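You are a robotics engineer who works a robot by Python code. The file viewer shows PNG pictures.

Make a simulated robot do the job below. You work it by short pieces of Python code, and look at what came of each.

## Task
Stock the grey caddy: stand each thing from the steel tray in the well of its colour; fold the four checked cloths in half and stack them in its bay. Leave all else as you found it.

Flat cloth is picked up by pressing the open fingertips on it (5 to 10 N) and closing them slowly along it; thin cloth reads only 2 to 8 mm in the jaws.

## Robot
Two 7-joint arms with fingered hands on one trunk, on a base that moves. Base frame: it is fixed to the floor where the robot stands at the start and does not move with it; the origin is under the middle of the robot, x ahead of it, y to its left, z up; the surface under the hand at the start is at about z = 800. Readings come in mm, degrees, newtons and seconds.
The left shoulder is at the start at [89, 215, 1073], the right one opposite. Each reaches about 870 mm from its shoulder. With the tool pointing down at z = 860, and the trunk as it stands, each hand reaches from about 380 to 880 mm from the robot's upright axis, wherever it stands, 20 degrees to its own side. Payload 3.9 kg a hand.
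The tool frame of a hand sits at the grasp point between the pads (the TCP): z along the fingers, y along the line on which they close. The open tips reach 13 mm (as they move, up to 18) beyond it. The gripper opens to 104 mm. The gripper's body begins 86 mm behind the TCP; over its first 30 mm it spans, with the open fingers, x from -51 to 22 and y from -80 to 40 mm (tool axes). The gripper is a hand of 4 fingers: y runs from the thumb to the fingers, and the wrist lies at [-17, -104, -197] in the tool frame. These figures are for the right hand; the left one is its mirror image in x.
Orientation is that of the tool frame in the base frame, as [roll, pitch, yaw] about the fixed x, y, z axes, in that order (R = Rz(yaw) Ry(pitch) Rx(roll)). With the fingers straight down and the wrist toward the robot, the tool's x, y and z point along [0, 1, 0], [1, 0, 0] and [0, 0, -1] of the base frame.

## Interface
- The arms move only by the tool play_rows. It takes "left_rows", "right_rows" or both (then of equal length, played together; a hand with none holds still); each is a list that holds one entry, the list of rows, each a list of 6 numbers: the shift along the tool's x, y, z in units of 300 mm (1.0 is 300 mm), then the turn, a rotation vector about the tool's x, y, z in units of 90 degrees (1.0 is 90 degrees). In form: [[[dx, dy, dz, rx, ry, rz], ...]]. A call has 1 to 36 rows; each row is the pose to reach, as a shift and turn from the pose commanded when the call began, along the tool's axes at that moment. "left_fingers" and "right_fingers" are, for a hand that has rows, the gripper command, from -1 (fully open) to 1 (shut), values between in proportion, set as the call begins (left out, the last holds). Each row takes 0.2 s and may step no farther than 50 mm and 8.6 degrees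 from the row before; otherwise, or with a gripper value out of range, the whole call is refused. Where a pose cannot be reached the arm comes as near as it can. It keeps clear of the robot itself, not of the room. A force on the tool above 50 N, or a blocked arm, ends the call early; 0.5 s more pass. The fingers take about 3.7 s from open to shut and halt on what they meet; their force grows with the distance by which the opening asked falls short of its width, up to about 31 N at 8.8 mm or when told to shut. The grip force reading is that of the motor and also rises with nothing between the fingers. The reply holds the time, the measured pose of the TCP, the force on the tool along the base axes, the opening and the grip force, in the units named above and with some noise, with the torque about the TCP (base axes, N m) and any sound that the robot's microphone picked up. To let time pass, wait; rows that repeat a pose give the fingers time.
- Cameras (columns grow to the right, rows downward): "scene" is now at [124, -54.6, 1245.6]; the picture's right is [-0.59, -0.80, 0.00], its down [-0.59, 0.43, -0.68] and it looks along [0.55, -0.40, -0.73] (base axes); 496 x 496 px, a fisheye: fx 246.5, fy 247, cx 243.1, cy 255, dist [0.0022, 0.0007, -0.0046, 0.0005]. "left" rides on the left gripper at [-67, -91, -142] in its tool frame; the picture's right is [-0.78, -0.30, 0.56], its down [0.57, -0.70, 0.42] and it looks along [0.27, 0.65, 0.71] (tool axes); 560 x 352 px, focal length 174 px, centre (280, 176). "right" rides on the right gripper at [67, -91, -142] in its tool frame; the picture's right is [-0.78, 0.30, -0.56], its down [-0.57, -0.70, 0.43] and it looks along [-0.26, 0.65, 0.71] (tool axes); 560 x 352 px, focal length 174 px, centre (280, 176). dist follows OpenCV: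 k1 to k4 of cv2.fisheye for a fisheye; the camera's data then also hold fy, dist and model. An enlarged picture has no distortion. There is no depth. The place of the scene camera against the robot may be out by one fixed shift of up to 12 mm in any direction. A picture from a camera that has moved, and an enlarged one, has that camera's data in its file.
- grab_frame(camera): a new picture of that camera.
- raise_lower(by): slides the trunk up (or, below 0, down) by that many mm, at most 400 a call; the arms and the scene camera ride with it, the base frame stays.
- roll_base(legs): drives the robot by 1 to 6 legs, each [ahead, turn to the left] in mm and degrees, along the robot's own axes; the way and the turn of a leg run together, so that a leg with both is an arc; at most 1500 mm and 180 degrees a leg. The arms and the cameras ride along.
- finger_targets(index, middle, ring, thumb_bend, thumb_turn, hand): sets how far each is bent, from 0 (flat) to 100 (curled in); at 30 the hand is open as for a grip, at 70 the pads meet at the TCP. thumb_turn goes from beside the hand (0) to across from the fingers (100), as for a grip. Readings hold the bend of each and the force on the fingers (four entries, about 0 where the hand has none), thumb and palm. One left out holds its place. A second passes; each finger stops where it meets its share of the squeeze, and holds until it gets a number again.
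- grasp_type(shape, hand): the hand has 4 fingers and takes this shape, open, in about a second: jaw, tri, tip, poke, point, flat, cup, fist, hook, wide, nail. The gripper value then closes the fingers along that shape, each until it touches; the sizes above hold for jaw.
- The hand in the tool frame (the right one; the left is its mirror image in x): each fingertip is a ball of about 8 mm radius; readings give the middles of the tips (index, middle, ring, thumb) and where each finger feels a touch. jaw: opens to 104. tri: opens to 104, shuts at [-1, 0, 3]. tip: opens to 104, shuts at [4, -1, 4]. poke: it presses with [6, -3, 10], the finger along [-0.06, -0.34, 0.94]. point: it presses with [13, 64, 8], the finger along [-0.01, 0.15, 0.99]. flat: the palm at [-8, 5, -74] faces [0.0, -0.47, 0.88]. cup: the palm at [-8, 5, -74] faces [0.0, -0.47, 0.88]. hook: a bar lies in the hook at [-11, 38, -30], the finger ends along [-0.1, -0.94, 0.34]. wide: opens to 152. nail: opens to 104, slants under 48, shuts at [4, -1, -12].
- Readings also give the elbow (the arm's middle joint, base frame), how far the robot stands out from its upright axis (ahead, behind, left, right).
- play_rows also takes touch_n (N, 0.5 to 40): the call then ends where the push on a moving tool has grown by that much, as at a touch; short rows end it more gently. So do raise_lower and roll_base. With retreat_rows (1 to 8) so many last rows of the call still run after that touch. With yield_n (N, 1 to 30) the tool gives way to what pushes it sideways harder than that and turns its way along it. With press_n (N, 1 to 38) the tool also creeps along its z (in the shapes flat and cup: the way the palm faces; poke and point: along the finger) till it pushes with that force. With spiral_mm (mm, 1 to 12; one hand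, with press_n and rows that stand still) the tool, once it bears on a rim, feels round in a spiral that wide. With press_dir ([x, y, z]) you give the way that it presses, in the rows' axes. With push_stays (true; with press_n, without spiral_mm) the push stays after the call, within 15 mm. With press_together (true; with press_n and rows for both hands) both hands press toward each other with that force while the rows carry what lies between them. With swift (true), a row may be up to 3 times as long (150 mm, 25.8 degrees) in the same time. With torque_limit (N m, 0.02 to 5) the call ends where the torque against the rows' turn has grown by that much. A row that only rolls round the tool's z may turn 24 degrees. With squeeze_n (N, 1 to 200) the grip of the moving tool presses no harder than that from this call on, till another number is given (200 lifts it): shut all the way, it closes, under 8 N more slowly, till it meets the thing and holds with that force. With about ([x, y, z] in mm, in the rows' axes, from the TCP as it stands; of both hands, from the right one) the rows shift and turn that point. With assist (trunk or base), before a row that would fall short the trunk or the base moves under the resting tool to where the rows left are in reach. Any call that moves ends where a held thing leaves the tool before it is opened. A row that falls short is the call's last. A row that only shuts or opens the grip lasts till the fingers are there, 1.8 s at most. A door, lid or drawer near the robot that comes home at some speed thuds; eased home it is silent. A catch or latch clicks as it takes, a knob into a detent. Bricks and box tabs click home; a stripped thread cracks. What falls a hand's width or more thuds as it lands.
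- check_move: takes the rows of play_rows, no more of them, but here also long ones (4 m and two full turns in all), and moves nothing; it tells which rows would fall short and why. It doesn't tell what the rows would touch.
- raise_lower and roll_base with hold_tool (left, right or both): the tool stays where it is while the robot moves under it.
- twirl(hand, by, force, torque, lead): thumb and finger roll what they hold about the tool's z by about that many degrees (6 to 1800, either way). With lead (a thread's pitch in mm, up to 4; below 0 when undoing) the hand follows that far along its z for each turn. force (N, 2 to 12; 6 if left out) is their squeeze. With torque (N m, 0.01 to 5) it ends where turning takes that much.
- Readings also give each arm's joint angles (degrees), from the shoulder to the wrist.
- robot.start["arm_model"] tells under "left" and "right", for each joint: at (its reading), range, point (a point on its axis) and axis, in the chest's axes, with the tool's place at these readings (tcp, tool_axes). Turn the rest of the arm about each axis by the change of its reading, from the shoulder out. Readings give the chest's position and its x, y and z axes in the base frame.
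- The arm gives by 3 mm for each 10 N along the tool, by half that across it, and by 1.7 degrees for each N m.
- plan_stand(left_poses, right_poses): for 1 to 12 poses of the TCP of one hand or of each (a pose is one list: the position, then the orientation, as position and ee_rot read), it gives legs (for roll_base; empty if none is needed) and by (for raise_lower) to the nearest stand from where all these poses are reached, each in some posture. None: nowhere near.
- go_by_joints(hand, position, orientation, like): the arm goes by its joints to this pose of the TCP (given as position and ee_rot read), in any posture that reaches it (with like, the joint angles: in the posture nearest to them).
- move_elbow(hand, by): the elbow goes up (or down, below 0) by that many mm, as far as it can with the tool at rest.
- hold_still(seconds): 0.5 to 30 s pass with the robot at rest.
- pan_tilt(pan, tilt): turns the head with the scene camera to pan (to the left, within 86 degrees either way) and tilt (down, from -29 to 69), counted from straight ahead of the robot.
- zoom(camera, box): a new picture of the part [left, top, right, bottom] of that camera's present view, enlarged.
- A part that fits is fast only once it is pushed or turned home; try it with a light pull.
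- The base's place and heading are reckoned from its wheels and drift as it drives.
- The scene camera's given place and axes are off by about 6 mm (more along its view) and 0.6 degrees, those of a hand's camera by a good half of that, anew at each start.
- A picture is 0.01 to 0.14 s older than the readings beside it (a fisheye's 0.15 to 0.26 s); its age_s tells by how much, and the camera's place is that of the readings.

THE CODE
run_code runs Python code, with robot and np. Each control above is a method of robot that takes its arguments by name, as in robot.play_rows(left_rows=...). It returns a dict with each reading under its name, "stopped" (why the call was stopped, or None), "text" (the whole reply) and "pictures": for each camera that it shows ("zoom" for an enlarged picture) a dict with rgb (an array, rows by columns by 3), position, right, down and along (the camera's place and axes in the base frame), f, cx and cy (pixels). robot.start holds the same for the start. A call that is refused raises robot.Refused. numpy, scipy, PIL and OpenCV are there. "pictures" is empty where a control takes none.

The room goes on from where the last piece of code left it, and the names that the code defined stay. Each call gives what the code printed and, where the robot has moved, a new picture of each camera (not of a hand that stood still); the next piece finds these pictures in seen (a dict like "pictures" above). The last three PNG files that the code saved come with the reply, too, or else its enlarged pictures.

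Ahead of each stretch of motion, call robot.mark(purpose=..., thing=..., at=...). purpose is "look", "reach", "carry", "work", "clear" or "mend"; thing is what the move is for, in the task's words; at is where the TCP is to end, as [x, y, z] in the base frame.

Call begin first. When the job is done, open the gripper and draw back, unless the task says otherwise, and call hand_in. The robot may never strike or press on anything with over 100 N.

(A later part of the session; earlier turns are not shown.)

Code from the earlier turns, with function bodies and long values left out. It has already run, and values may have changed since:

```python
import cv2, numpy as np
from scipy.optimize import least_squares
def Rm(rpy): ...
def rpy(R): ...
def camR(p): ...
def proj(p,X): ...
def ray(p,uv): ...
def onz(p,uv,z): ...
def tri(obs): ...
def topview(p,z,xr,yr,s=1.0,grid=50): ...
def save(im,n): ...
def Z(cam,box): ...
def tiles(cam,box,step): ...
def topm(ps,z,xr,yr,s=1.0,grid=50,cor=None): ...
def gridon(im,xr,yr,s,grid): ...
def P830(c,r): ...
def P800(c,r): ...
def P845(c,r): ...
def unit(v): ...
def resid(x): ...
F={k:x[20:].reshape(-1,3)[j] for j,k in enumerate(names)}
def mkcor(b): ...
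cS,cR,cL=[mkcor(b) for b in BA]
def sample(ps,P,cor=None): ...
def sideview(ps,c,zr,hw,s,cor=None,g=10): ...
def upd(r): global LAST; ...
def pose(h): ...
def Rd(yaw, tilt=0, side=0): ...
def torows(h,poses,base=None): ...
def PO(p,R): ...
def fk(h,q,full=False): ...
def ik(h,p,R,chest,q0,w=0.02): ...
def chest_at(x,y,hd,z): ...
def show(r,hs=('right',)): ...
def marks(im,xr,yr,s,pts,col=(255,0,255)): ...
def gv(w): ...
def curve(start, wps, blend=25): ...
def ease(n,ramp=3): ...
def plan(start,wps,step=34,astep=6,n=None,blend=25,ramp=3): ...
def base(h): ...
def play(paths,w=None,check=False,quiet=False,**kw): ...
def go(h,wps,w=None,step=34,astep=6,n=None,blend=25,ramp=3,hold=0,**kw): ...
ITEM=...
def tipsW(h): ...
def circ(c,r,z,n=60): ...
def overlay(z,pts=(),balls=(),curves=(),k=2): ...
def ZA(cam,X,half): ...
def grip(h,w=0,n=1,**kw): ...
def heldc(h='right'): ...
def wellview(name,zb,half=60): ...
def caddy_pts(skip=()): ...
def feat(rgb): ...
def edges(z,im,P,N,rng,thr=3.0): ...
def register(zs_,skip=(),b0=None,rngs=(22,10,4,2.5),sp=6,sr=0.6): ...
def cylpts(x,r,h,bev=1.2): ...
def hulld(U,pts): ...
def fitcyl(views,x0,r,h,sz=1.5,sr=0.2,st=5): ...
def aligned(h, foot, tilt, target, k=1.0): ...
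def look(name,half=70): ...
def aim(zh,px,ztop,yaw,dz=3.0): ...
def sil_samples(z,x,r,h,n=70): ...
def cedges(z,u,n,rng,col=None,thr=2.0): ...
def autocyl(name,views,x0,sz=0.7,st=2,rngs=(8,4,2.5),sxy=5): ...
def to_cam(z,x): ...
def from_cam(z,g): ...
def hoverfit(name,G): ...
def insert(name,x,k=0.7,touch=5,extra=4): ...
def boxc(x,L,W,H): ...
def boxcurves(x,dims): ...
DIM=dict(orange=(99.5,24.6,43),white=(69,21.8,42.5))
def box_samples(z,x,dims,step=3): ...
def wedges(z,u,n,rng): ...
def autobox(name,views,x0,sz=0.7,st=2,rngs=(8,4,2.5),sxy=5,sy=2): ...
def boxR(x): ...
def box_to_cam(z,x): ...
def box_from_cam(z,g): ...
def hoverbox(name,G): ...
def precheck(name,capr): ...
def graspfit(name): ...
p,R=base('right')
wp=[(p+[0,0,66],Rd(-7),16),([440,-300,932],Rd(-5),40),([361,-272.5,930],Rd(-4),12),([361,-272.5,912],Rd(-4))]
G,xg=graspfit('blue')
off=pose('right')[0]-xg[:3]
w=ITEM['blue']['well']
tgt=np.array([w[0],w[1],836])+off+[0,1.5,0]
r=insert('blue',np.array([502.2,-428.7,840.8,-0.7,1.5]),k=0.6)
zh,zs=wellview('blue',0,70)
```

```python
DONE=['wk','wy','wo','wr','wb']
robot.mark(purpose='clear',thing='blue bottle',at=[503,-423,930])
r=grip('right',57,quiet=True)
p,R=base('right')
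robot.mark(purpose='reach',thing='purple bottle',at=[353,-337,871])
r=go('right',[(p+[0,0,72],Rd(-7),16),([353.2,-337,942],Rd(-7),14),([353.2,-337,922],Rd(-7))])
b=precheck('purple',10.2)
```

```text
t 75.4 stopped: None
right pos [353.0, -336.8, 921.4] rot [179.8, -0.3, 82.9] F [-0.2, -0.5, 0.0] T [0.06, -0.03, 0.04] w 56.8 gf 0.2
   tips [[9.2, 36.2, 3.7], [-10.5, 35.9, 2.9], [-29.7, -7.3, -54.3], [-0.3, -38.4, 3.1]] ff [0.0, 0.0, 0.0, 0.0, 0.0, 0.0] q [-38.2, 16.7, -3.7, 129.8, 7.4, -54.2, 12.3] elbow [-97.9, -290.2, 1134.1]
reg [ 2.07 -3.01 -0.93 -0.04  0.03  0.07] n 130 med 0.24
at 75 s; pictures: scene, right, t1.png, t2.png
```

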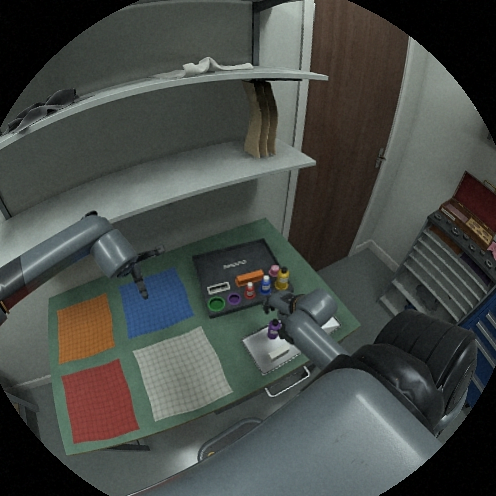

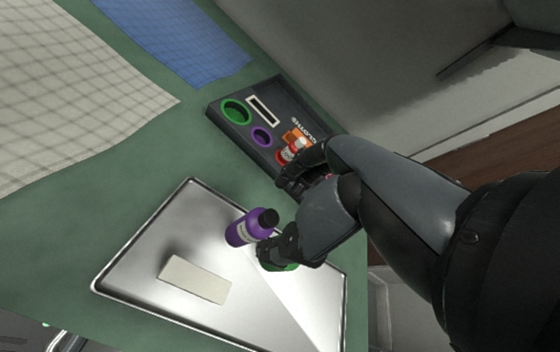

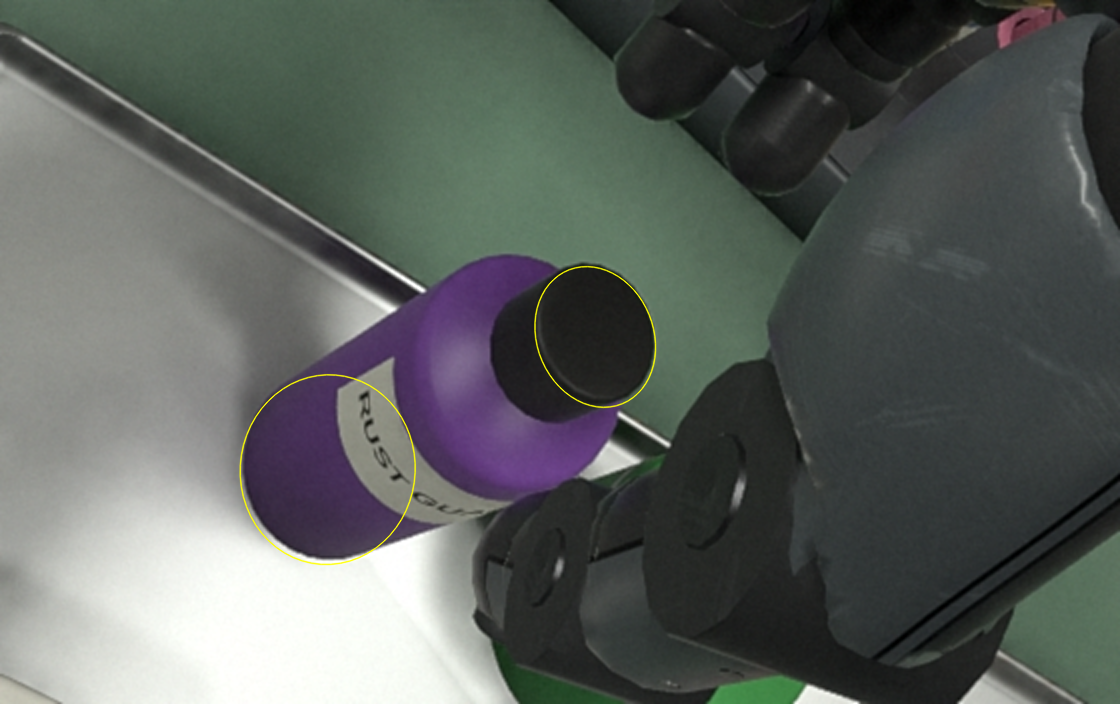

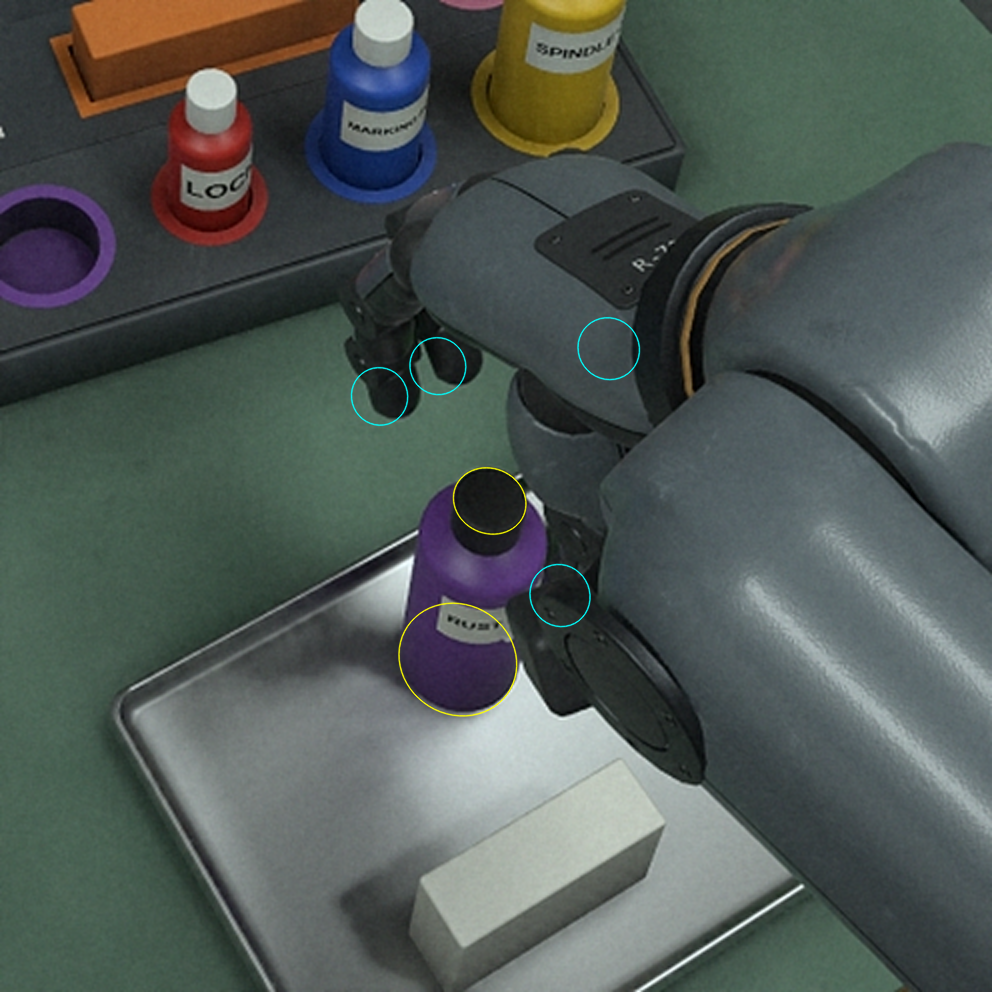

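```python
r=go('right',[([353.0,-337.2,871],Rd(-7))],step=20,ramp=2,quiet=True)
r=grip('right',0,squeeze_n=16); print(heldc())
G,xg=graspfit('purple')
assert r['right_finger_force']>6 and r['right_grip_width']>15
off=pose('right')[0]-xg[:3]; w=ITEM['purple']['well']; tgt=np.array([w[0],w[1],836.5])+off+[0,1.0,0]; print(off,tgt)
robot.mark(purpose='carry',thing='purple bottle',at=[float(v) for v in tgt-[0,0,25]])
r=go('right',[([354,-337,925],Rd(-7),28),([460,-305,925],Rd(-7),40),([tgt[0],tgt[1],922],Rd(-7),14),(tgt,Rd(-7))])
x=hoverfit('purple',G)
```

```text
t 78.6 stopped: None
right pos [352.7, -336.6, 870.1] rot [179.8, -0.3, 82.9] F [-0.2, -0.3, -0.3] T [0.04, -0.03, 0.02] w 30.4 gf 11.6
   tips [[8.9, 22.0, 4.5], [-11.2, 22.5, 3.3], [-29.7, -6.7, -57.6], [-1.2, -24.0, 2.9]] ff [5.7, 4.1, 0.0, 0.0, 9.7, 0.1] q [-36.8, 14.8, -5.1, 120.6, 5.7, -46.7, 11.4] elbow [-92.1, -281.1, 1127.0]
(array([-1.7 ,  0.22]), np.float64(24.223280871992))
reg [ 1.71 -2.24  0.13 -0.22  0.16  0.01] n 130 med 0.21
cyl [ 351.45 -341.84  804.06    0.46    1.25   18.35] [52] med 0.3
[ 1.25  5.24 66.04] [ 538.15 -308.07  902.54]
t 81.2 stopped: None
right pos [537.8, -307.8, 901.8] rot [179.9, -0.3, 83.2] F [-0.2, -0.3, -0.8] T [0.03, -0.02, 0.02] w 28.8 gf 16.1
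   tips [[9.0, 21.3, 4.4], [-11.2, 22.5, 3.3], [-29.5, -5.0, -64.4], [0.2, -23.5, 2.7]] ff [8.1, 6.1, 0.0, 0.0, 13.9, 0.0] q [-2.8, 15.4, -7.1, 100.1, 4.5, -59.5, 17.9] elbow [84.0, -295.9, 1085.1]
reg [ 2.51 -2.49 -0.04 -0.66  0.05 -0.25] n 237 med 0.24
reg [ 0.15  0.02 -0.05  0.   -0.02  0.01] n 97 med 0.23
carried [ 537.55 -315.12  836.54   -0.      1.25]
cyl [ 536.38 -314.97  838.81    0.34    2.95   18.39] [60, 19] med 0.45
well [ 536.9  -314.32] shift [0.52 0.65]
at 81 s; pictures: scene, right, t1.png, t2.png, t3.png
```

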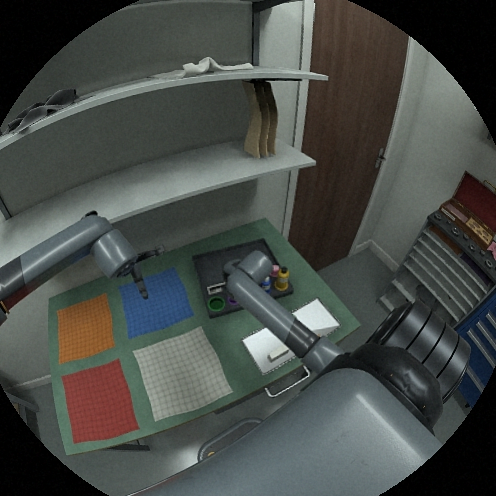

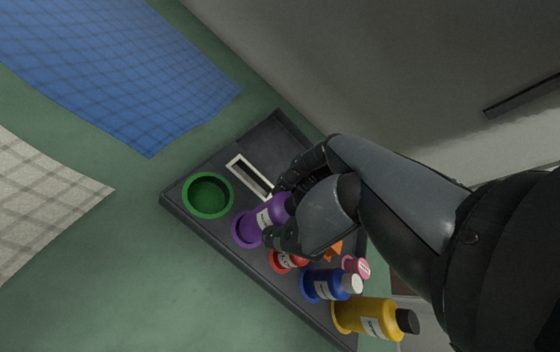

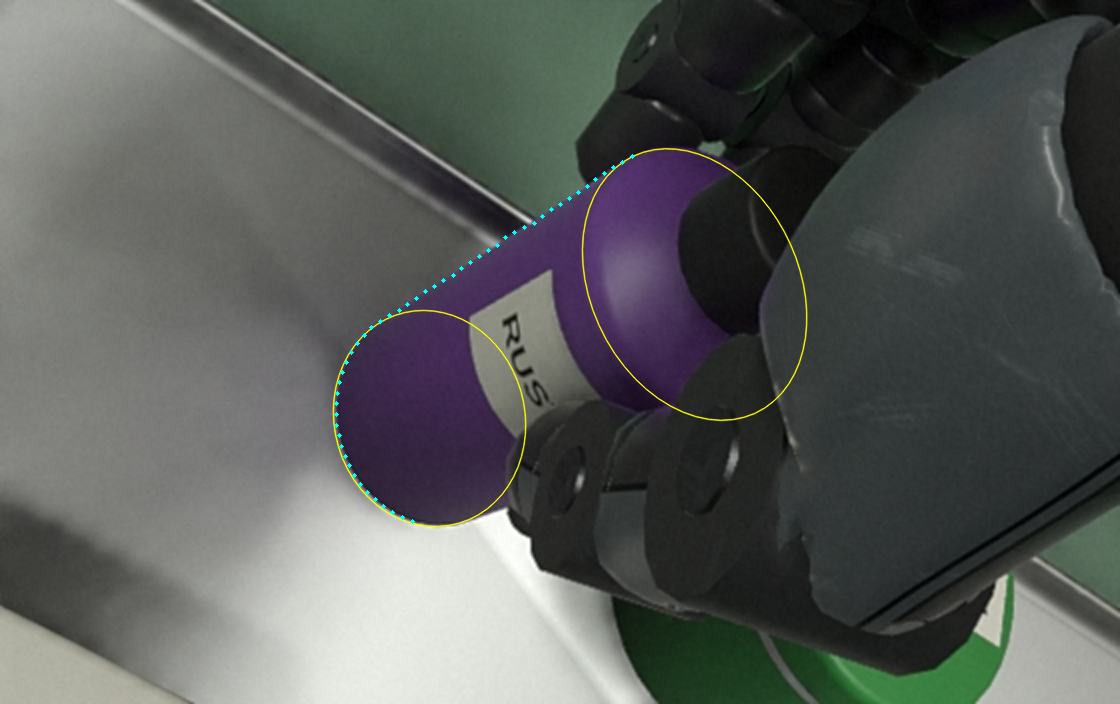

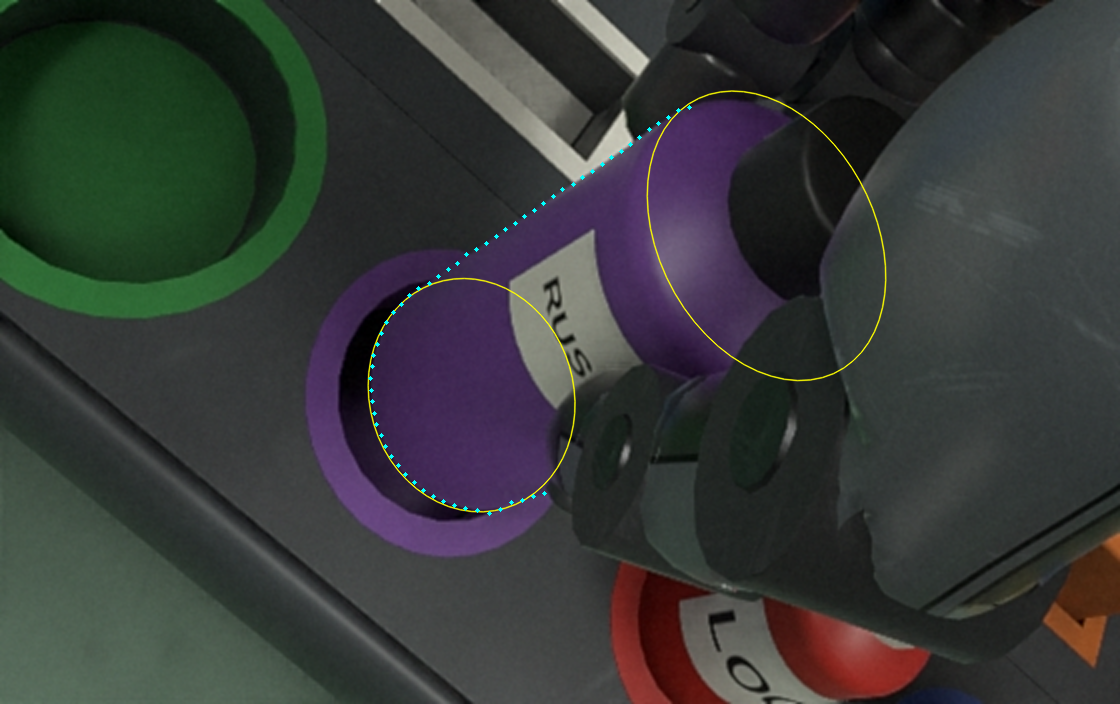

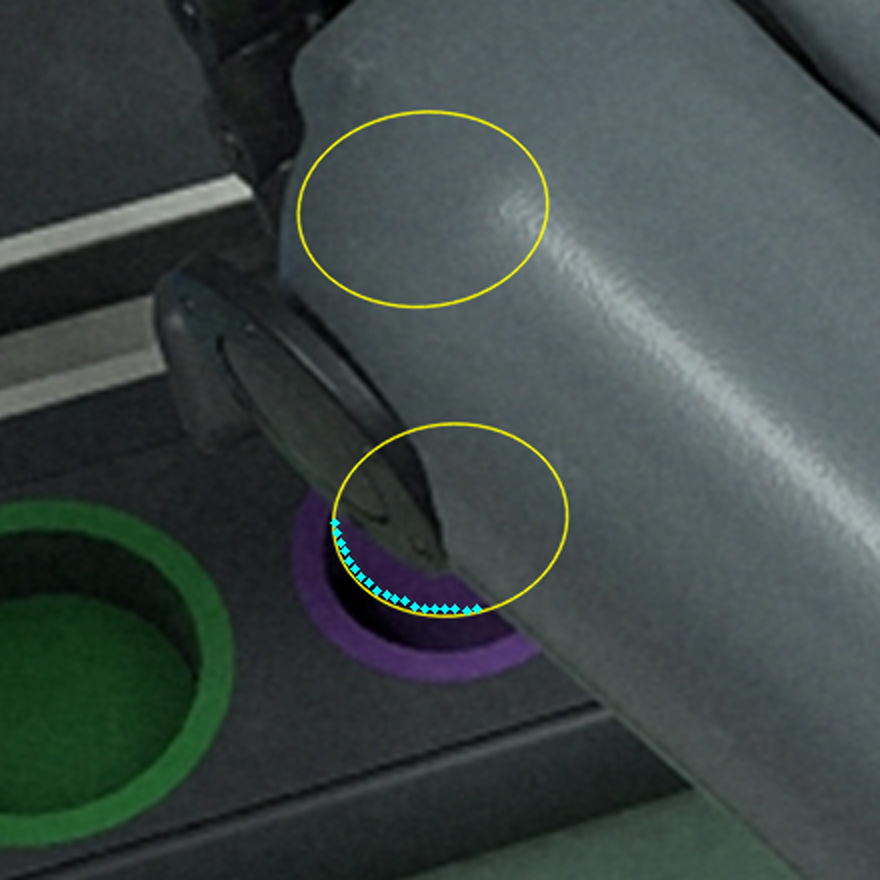

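```python
r=insert('purple',np.array([536.6,-315.0,838.3,0.1,1.6]),k=0.6)
zh,zs=wellview('purple',0,70); save(overlay(zh),'t1.png')
```

```text
t 83.5 stopped: stopped in row 8 (right hand): the force on the tool changed by as much as was asked; the commanded pose now lies on the row's line, as far along as the tool got
right pos [537.3, -307.4, 877.5] rot [179.2, -0.5, 83.2] F [-0.2, -0.3, 0.7] T [0.02, -0.04, 0.0] w 28.8 gf 16.0
   tips [[9.0, 21.3, 4.4], [-11.2, 22.5, 3.3], [-29.5, -5.0, -64.4], [0.2, -23.5, 2.7]] ff [8.2, 6.2, 0.0, 0.0, 14.1, 0.0] q [-3.3, 14.6, -7.5, 96.3, 3.5, -54.6, 18.1] elbow [82.1, -292.1, 1083.9]
foot now about 813.2528051776758
at 84 s; pictures: scene, right, t1.png
```

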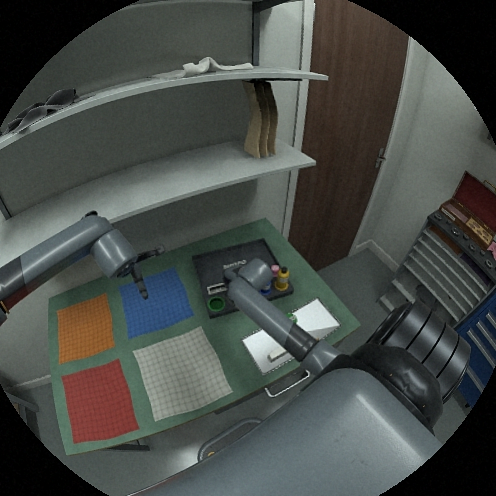

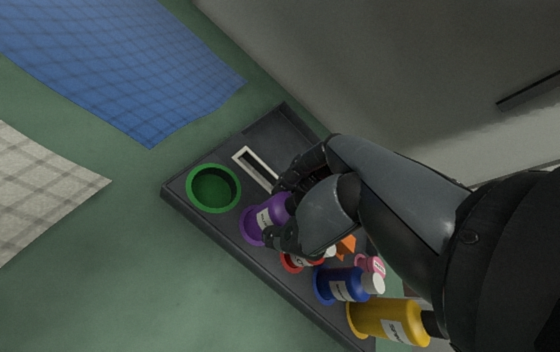

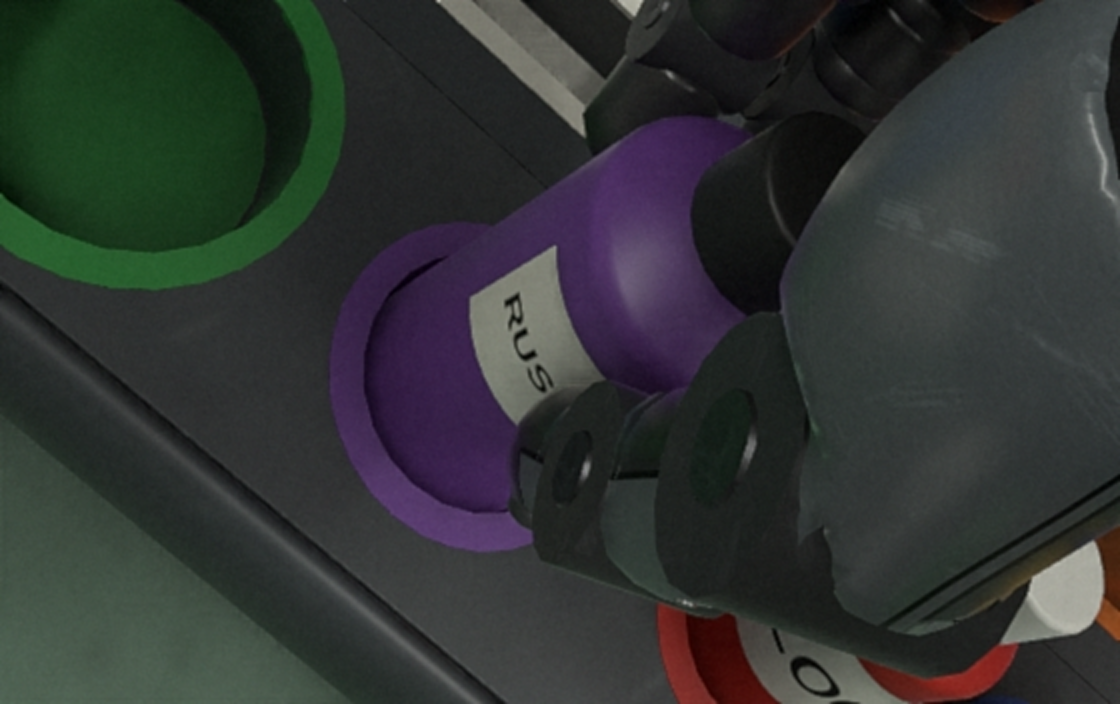

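```python
DONE=['wk','wy','wo','wr','wb','wp']
robot.mark(purpose='clear',thing='purple bottle',at=[537,-307,940])
r=grip('right',52,quiet=True)
p,R=base('right')
robot.mark(purpose='reach',thing='white block',at=[285,-297,840])
wp=[(p+[0,0,68],Rd(-7),14),([440,-303,943],Rd(-7),40),([285.4,-297.2,895],Rd(-6.8),20),([285.4,-297.2,868],Rd(-6.8))]
go('right',wp,check=True)
r=go('right',wp,w=48)
zh,zs=look('white',85); xb=np.r_[ITEM['white']['c'],804,0,0,-6.8]; DIM['white']=(69,21.8,41.3)
zw=Z('right',[130,20,340,190]); b=register([zw],skip=DONE,sr=0.12)
save(overlay(mkcor(b)(zh),[],[],boxcurves(xb,DIM['white'])),'t1.png'); save(overlay(zs,[],tipsW('right'),boxcurves(xb,DIM['white'])),'t2.png')
```

```text
every row is in reach
right fingertips at the last pose, as now bent (base frame): [[320.0, -290.0, 863.0], [316.0, -311.0, 863.0], [274.0, -325.0, 921.0], [250.0, -292.0, 864.0]]
t 87.9 stopped: None
right pos [285.4, -296.0, 866.9] rot [179.9, 0.4, 82.8] F [-0.1, -0.4, -0.2] T [0.05, -0.02, 0.03] w 47.2 gf 0.0
   tips [[9.8, 30.8, 4.1], [-10.6, 31.6, 4.1], [-30.0, -6.7, -53.9], [-0.3, -32.3, 3.3]] ff [0.0, 0.1, 0.0, 0.0, 0.0, 0.0] q [-50.4, 11.0, -11.9, 126.2, -4.9, -39.5, 14.1] elbow [-148.1, -246.0, 1166.0]
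reg [ 63.51 -10.65 -33.86   3.49  -0.     0.01] n 50 med 0.66
at 88 s; pictures: scene, right, t1.png, t2.png
```

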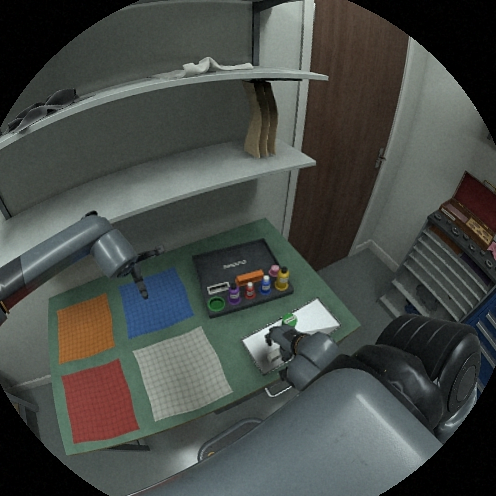

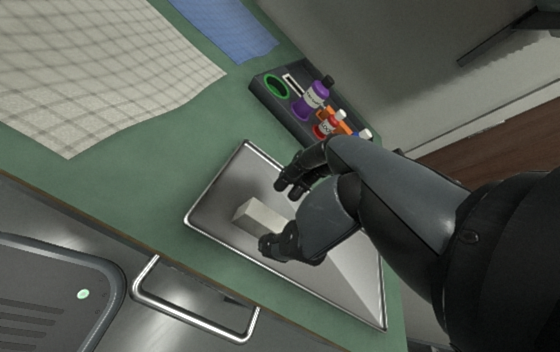

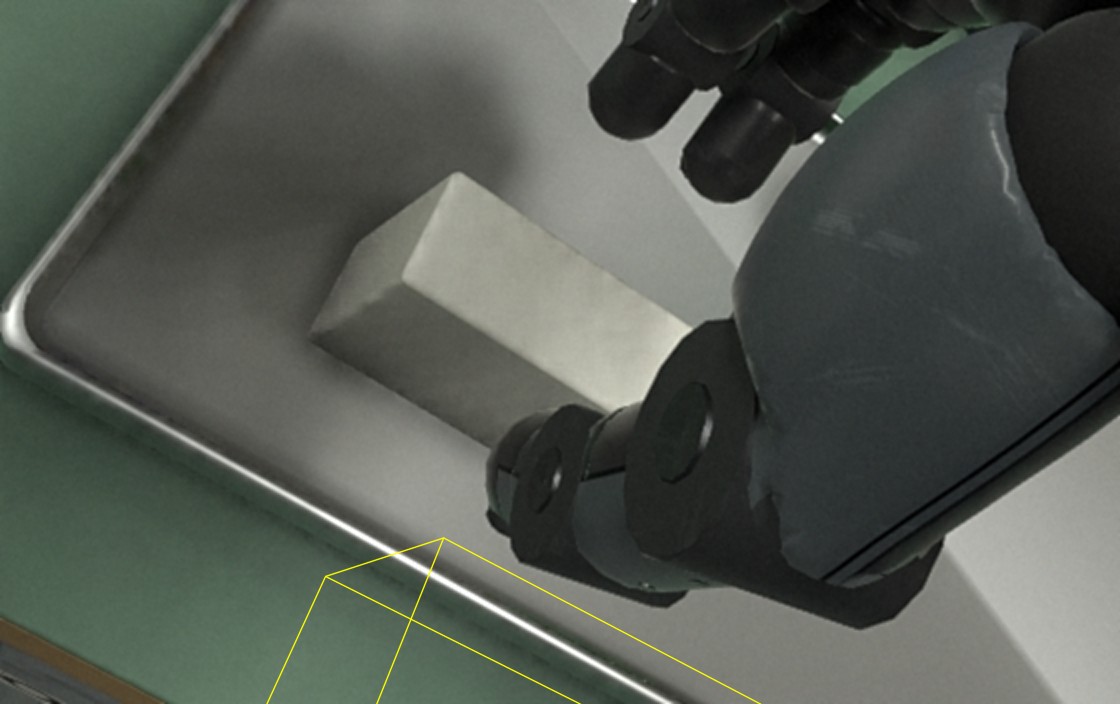

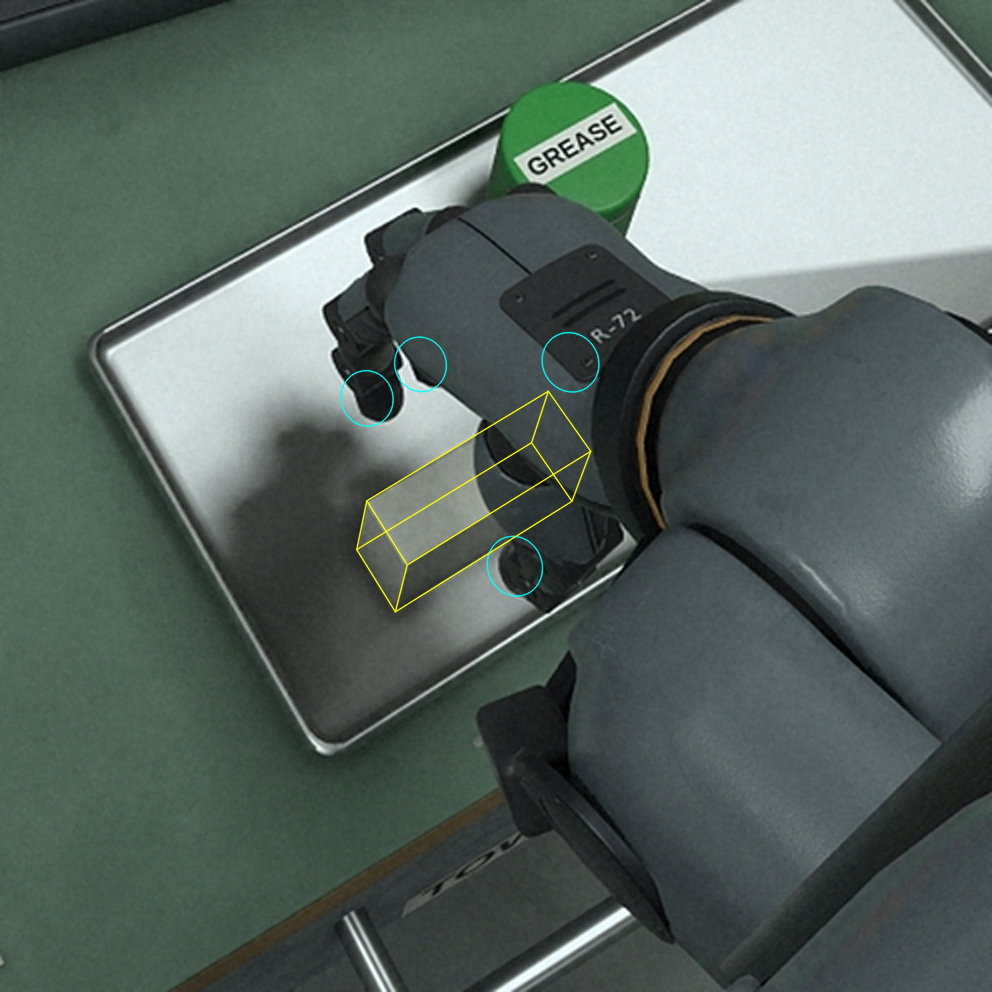

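```python
WELLOF=dict(wk='pink',wy='yellow',wr='red',wb='blue',wp='purple',wg='green')
def visible(P,o):
    ok=np.ones(len(P),bool)
    for k in DONE:
        for zz in np.arange(833,930,3.):
            Q=P+(o-P)*((zz-P[:,2])/(o[2]-P[:,2]))[:,None]
            if k in WELLOF:
                it=ITEM[WELLOF[k]]
                if zz<it['top']+11: ok&=np.linalg.norm(Q[:,:2]-it['well'],axis=1)>it['d']/2+2.5
            elif zz<858:
                nm='orange' if k=='wo' else 'white'; L=(Q[:,:2]-ITEM[nm]['well'])@Rm([0,0,-16.8])[:2,:2]
                ok&=~((np.abs(L[:,0])<DIM[nm][1]/2+2.5)&(np.abs(L[:,1])<DIM[nm][0]/2+2.5))
    return ok
def register(zs_,skip=(),b0=None,rngs=(8,4,2.5),sp=3,sr=0.6):
    P,N=caddy_pts(()); k=visible(P,zs_[0]['position']); P,N=P[k],N[k]
    hand=zs_[0]['position'][2]<1250
    bp=np.array([2,-3.3,0.3,-0.2,0.1,0]) if hand else np.zeros(6)
    b=bp.copy(); ims=[feat(z['rgb']) for z in zs_]
    for rng in rngs:
        E=[edges(mkcor(b)(z),im,P,N,rng) for z,im in zip(zs_,ims)]
        def f(b):
            d=np.concatenate([((proj(mkcor(b)(z),P[ok])-U[ok])*n[ok]).sum(1) for z,(U,n,ok) in zip(zs_,E)])/max(0.5,rng/6)
            return np.r_[0.7*np.sign(d)*np.sqrt(np.log1p(d**2)),(b-bp)[:3]/sp,(b-bp)[3:]/sr]
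        s=least_squares(f,b); b=s.x
    print('reg',b,'n',len(s.fun),'med',np.median(np.abs(s.fun)).round(2)); return b
r=go('right',[([285.2,-297,840.5],Rd(-6.8))],step=16,ramp=1.5,quiet=True)
z0=ZA('right',[283,-290,825],70)
r=grip('right',0,squeeze_n=18)
zw=Z('right',[200,20,380,150]); b=register([zw],sr=0.12)
zh=mkcor(b)(ZA('right',[283,-290,825],70))
save(overlay(mkcor(b)(z0),curves=boxcurves(xb,DIM['white'])),'t1.png'); save(overlay(zh),'t2.png')
```

```text
t 90.9 stopped: None
right pos [284.9, -295.6, 838.8] rot [179.9, 0.4, 82.8] F [0.4, -0.1, -0.1] T [0.07, -0.03, 0.02] w 16.0 gf 17.6
   tips [[8.5, 14.1, 4.0], [-10.7, 14.3, 2.5], [-30.2, -7.4, -57.3], [-0.9, -17.5, 1.9]] ff [9.2, 7.4, 0.0, 0.0, 16.4, 0.1] q [-48.6, 12.7, -12.9, 120.2, -7.2, -35.3, 18.3] elbow [-142.0, -256.0, 1161.2]
reg [ 1.56 -1.4  -0.73 -0.35  0.16  0.06] n 144 med 0.28
at 91 s; pictures: scene, right, t1.png, t2.png
```

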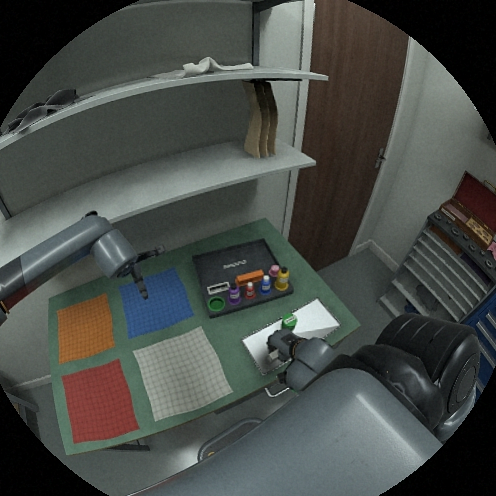

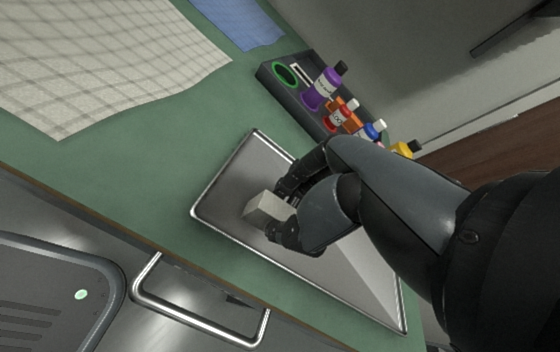

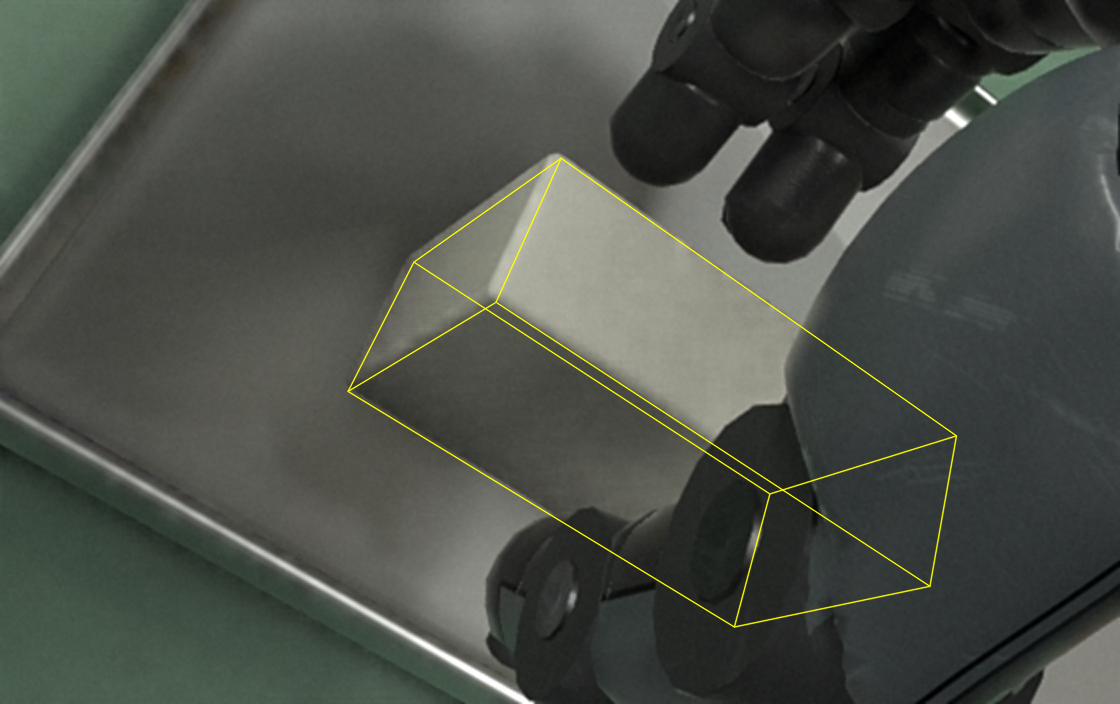

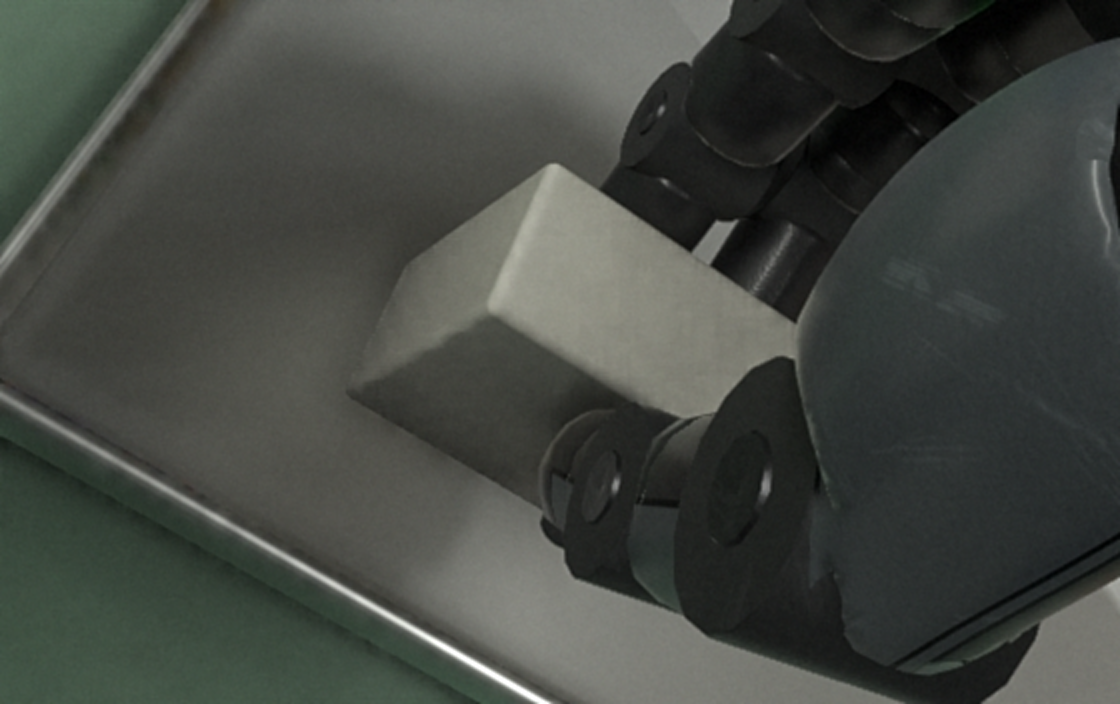

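```python
def manbox(name,z,corners,lines,x0,sz=0.4,st=2):
    dims=DIM[name]; x0=np.array(x0,float)
    def f(x):
        U=proj(z,boxc(x,*dims))*2; o=[]
        for i,p in corners.items(): o+=list((U[i]-p)/3)
        for (i,j),ps in lines.items():
            t=unit(U[j]-U[i])
            for p in ps: d=np.array(p)-U[i]; o.append((d[0]*t[1]-d[1]*t[0])/2)
        return np.r_[o,(x[2]-x0[2])/sz,(x[3:5]-x0[3:5])/st,(x[5]-x0[5])/3]
    s=least_squares(f,x0); print('box',s.x,np.abs(s.fun).max().round(1)); return s.x
xg=manbox('white',zh,{4:(553,160),7:(490,312),3:(345,393),0:(406,266)},{(4,5):[(700,258),(795,322)],(3,2):[(450,456),(540,507)],(7,6):[(620,392)]},xb)
G=box_to_cam(zh,xg); p,R=pose('right'); w=ITEM['white']['well']
dy=-16.8-xg[5]; Q=Rm([0,0,dy]); tgt=np.array([w[0],w[1],837])+Q@(p-xg[:3])+[0,0.8,0]; Rt=Q@base('right')[1]; print(tgt,rpy(Rt))
robot.mark(purpose='carry',thing='white block',at=[float(v) for v in tgt-[0,0,25]])
r=go('right',[([287,-295,893],Rd(-7),30),([500,-232,900],Rd(-12),50),([tgt[0]+3,-245,900],Rt,35),([tgt[0],tgt[1],893],Rt,12),(tgt,Rt)])
zw=Z('right',[100,100,340,300]); zw2=Z('right',[160,190,400,352]); b=register([zw,zw2],sr=0.2)
zh=mkcor(b)(ZA('right',[w[0]+4,w[1]+18,850],70)); x0=box_from_cam(zh,G); print('carried',x0,w)
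zs=cS(ZA('scene',[w[0],w[1],850],42))
save(overlay(zh,curves=boxcurves(x0,DIM['white']),pts=[F['ww%d'%i] for i in (1,2,3,4)]),'t1.png'); save(overlay(zs,curves=boxcurves(x0,DIM['white'])),'t2.png')
```

```text
box [ 282.54 -307.52  804.01   -0.1    -0.77   -5.13] 1.1
[ 614.66 -282.92  871.79] [179.9    0.4   71.13]
t 94.6 stopped: None
right pos [614.8, -282.3, 872.9] rot [179.8, 0.3, 71.5] F [0.1, -0.2, -1.1] T [0.04, 0.0, 0.01] w 14.8 gf 18.4
   tips [[8.1, 15.0, 5.0], [-10.7, 14.3, 2.5], [-29.8, -5.2, -63.7], [-0.4, -17.9, 3.1]] ff [10.3, 7.1, 0.0, 0.1, 17.5, 0.0] q [12.4, 15.0, -15.0, 77.9, -6.0, -56.0, 41.0] elbow [164.0, -286.0, 1096.9]
reg [ 2.49 -5.57 -0.21 -0.32 -0.18 -0.21] n 209 med 0.31
carried [ 612.31 -297.83  838.84   -0.21   -1.26  -16.68] [ 609.94 -294.92]
at 95 s; pictures: scene, right, t1.png, t2.png
```

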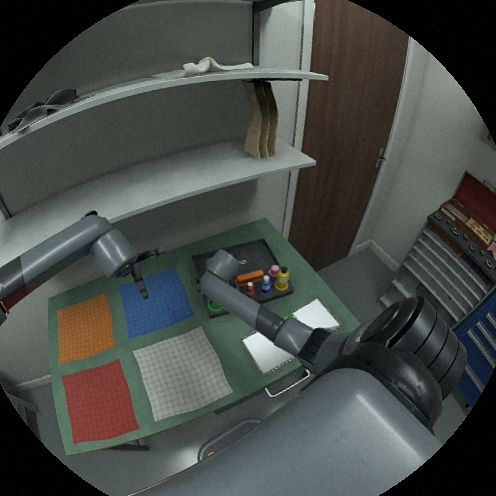

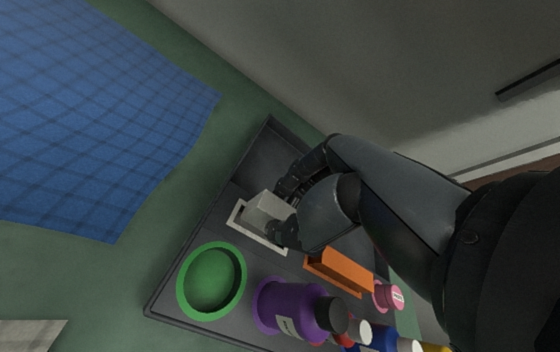

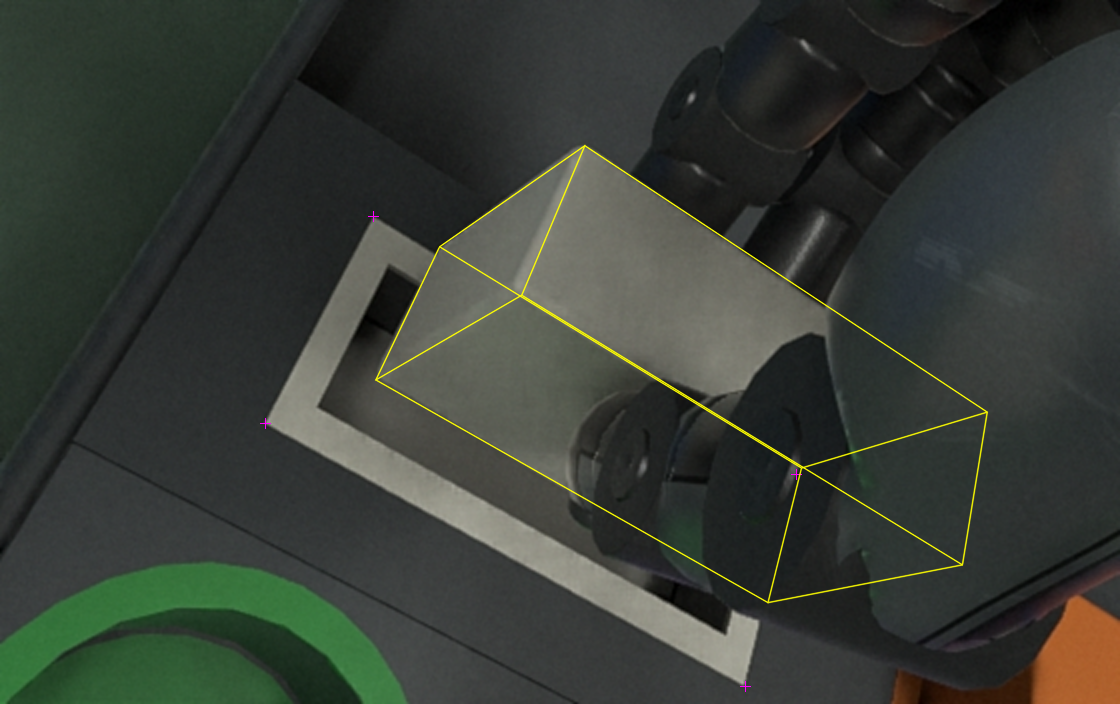

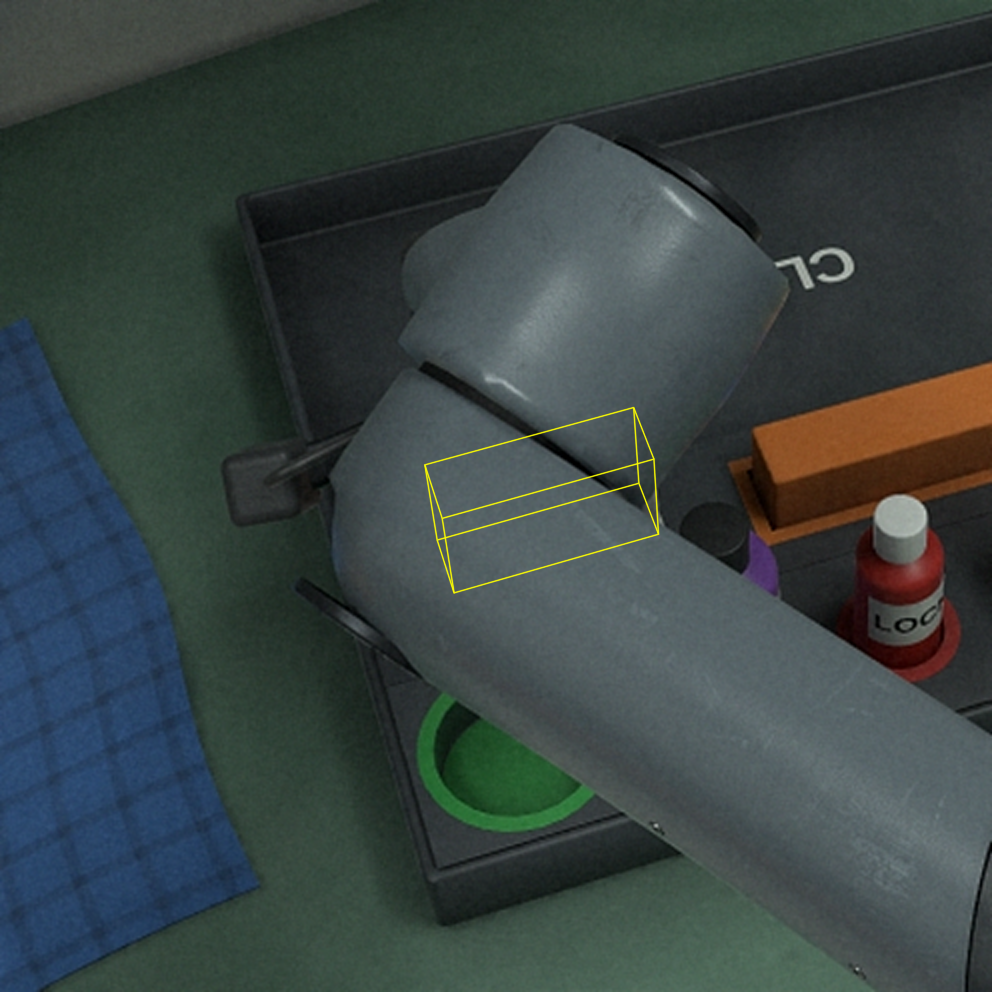

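```python
zl=cL(ZA('left',[600,-285,845],55))
P,N=caddy_pts(); k=visible(P,zl['position']); P,N=P[k],N[k]; bb=np.zeros(6); im=feat(zl['rgb'])
for rng in (14,6,3):
    U,n,ok=edges(mkcor(bb)(zl),im,P,N,rng)
    s=least_squares(lambda b:np.r_[((proj(mkcor(b)(zl),P[ok])-U[ok])*n[ok]).sum(1),b[:3]/2,b[3:]/.1],bb,loss='cauchy',f_scale=1); bb=s.x
print(bb); zl=mkcor(bb)(zl)
save(overlay(zl,pts=P[::3],curves=boxcurves(x0,DIM['white'])),'t1.png')
```

```text
[-0.71  0.17 -0.64  0.    0.   -0.06]
at 95 s; pictures: t1.png
```

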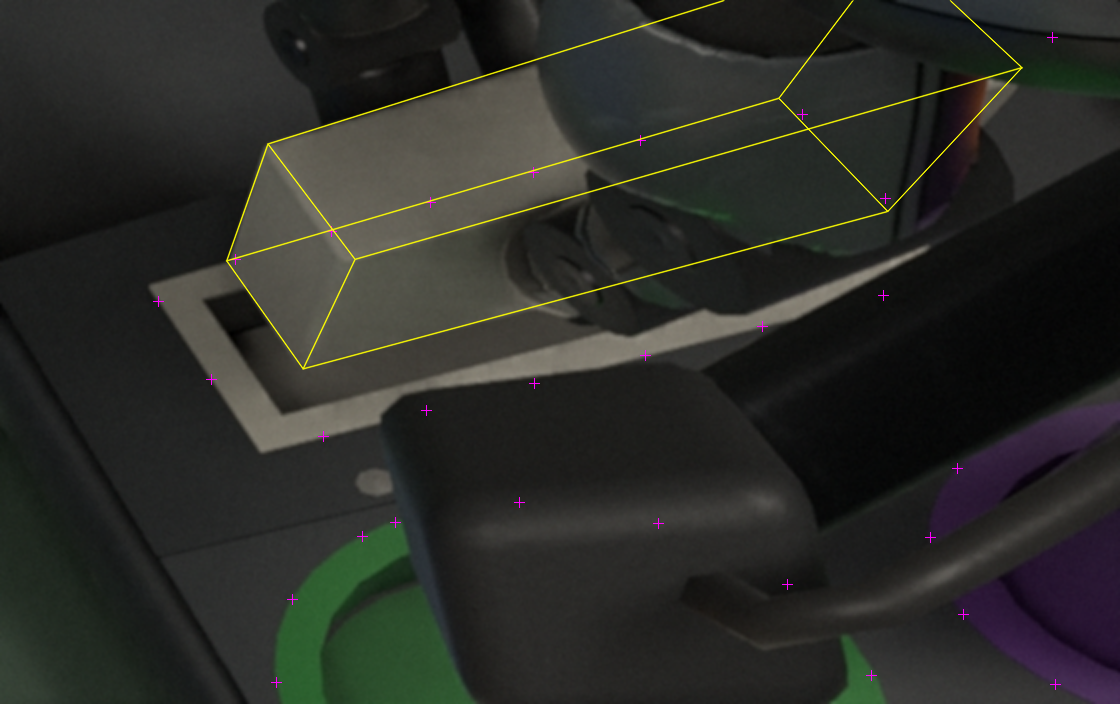

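```python
r=insert('white',np.array([611.8,-297.4,840,-0.2,-1.2,0.1]),k=0.6,touch=4)
zh=ZA('right',[600,-295,850],110); save(overlay(zh),'t1.png')
```

```text
t 96.8 stopped: stopped in row 8 (right hand): the force on the tool changed by as much as was asked; the commanded pose now lies on the row's line, as far along as the tool got
right pos [613.1, -280.2, 844.8] rot [-179.5, 0.5, 71.6] F [0.5, -0.7, -0.4] T [0.05, -0.09, 0.07] w 14.8 gf 18.3
   tips [[7.2, 13.1, 4.5], [-10.7, 14.3, 2.5], [-29.8, -5.2, -63.7], [-0.4, -17.9, 3.1]] ff [10.7, 8.4, 0.0, 0.0, 18.0, 0.1] q [13.2, 13.9, -15.6, 72.3, -7.2, -52.2, 42.4] elbow [168.0, -281.0, 1097.0]
foot now about 813.0172276173795
at 97 s; pictures: scene, right, t1.png
```

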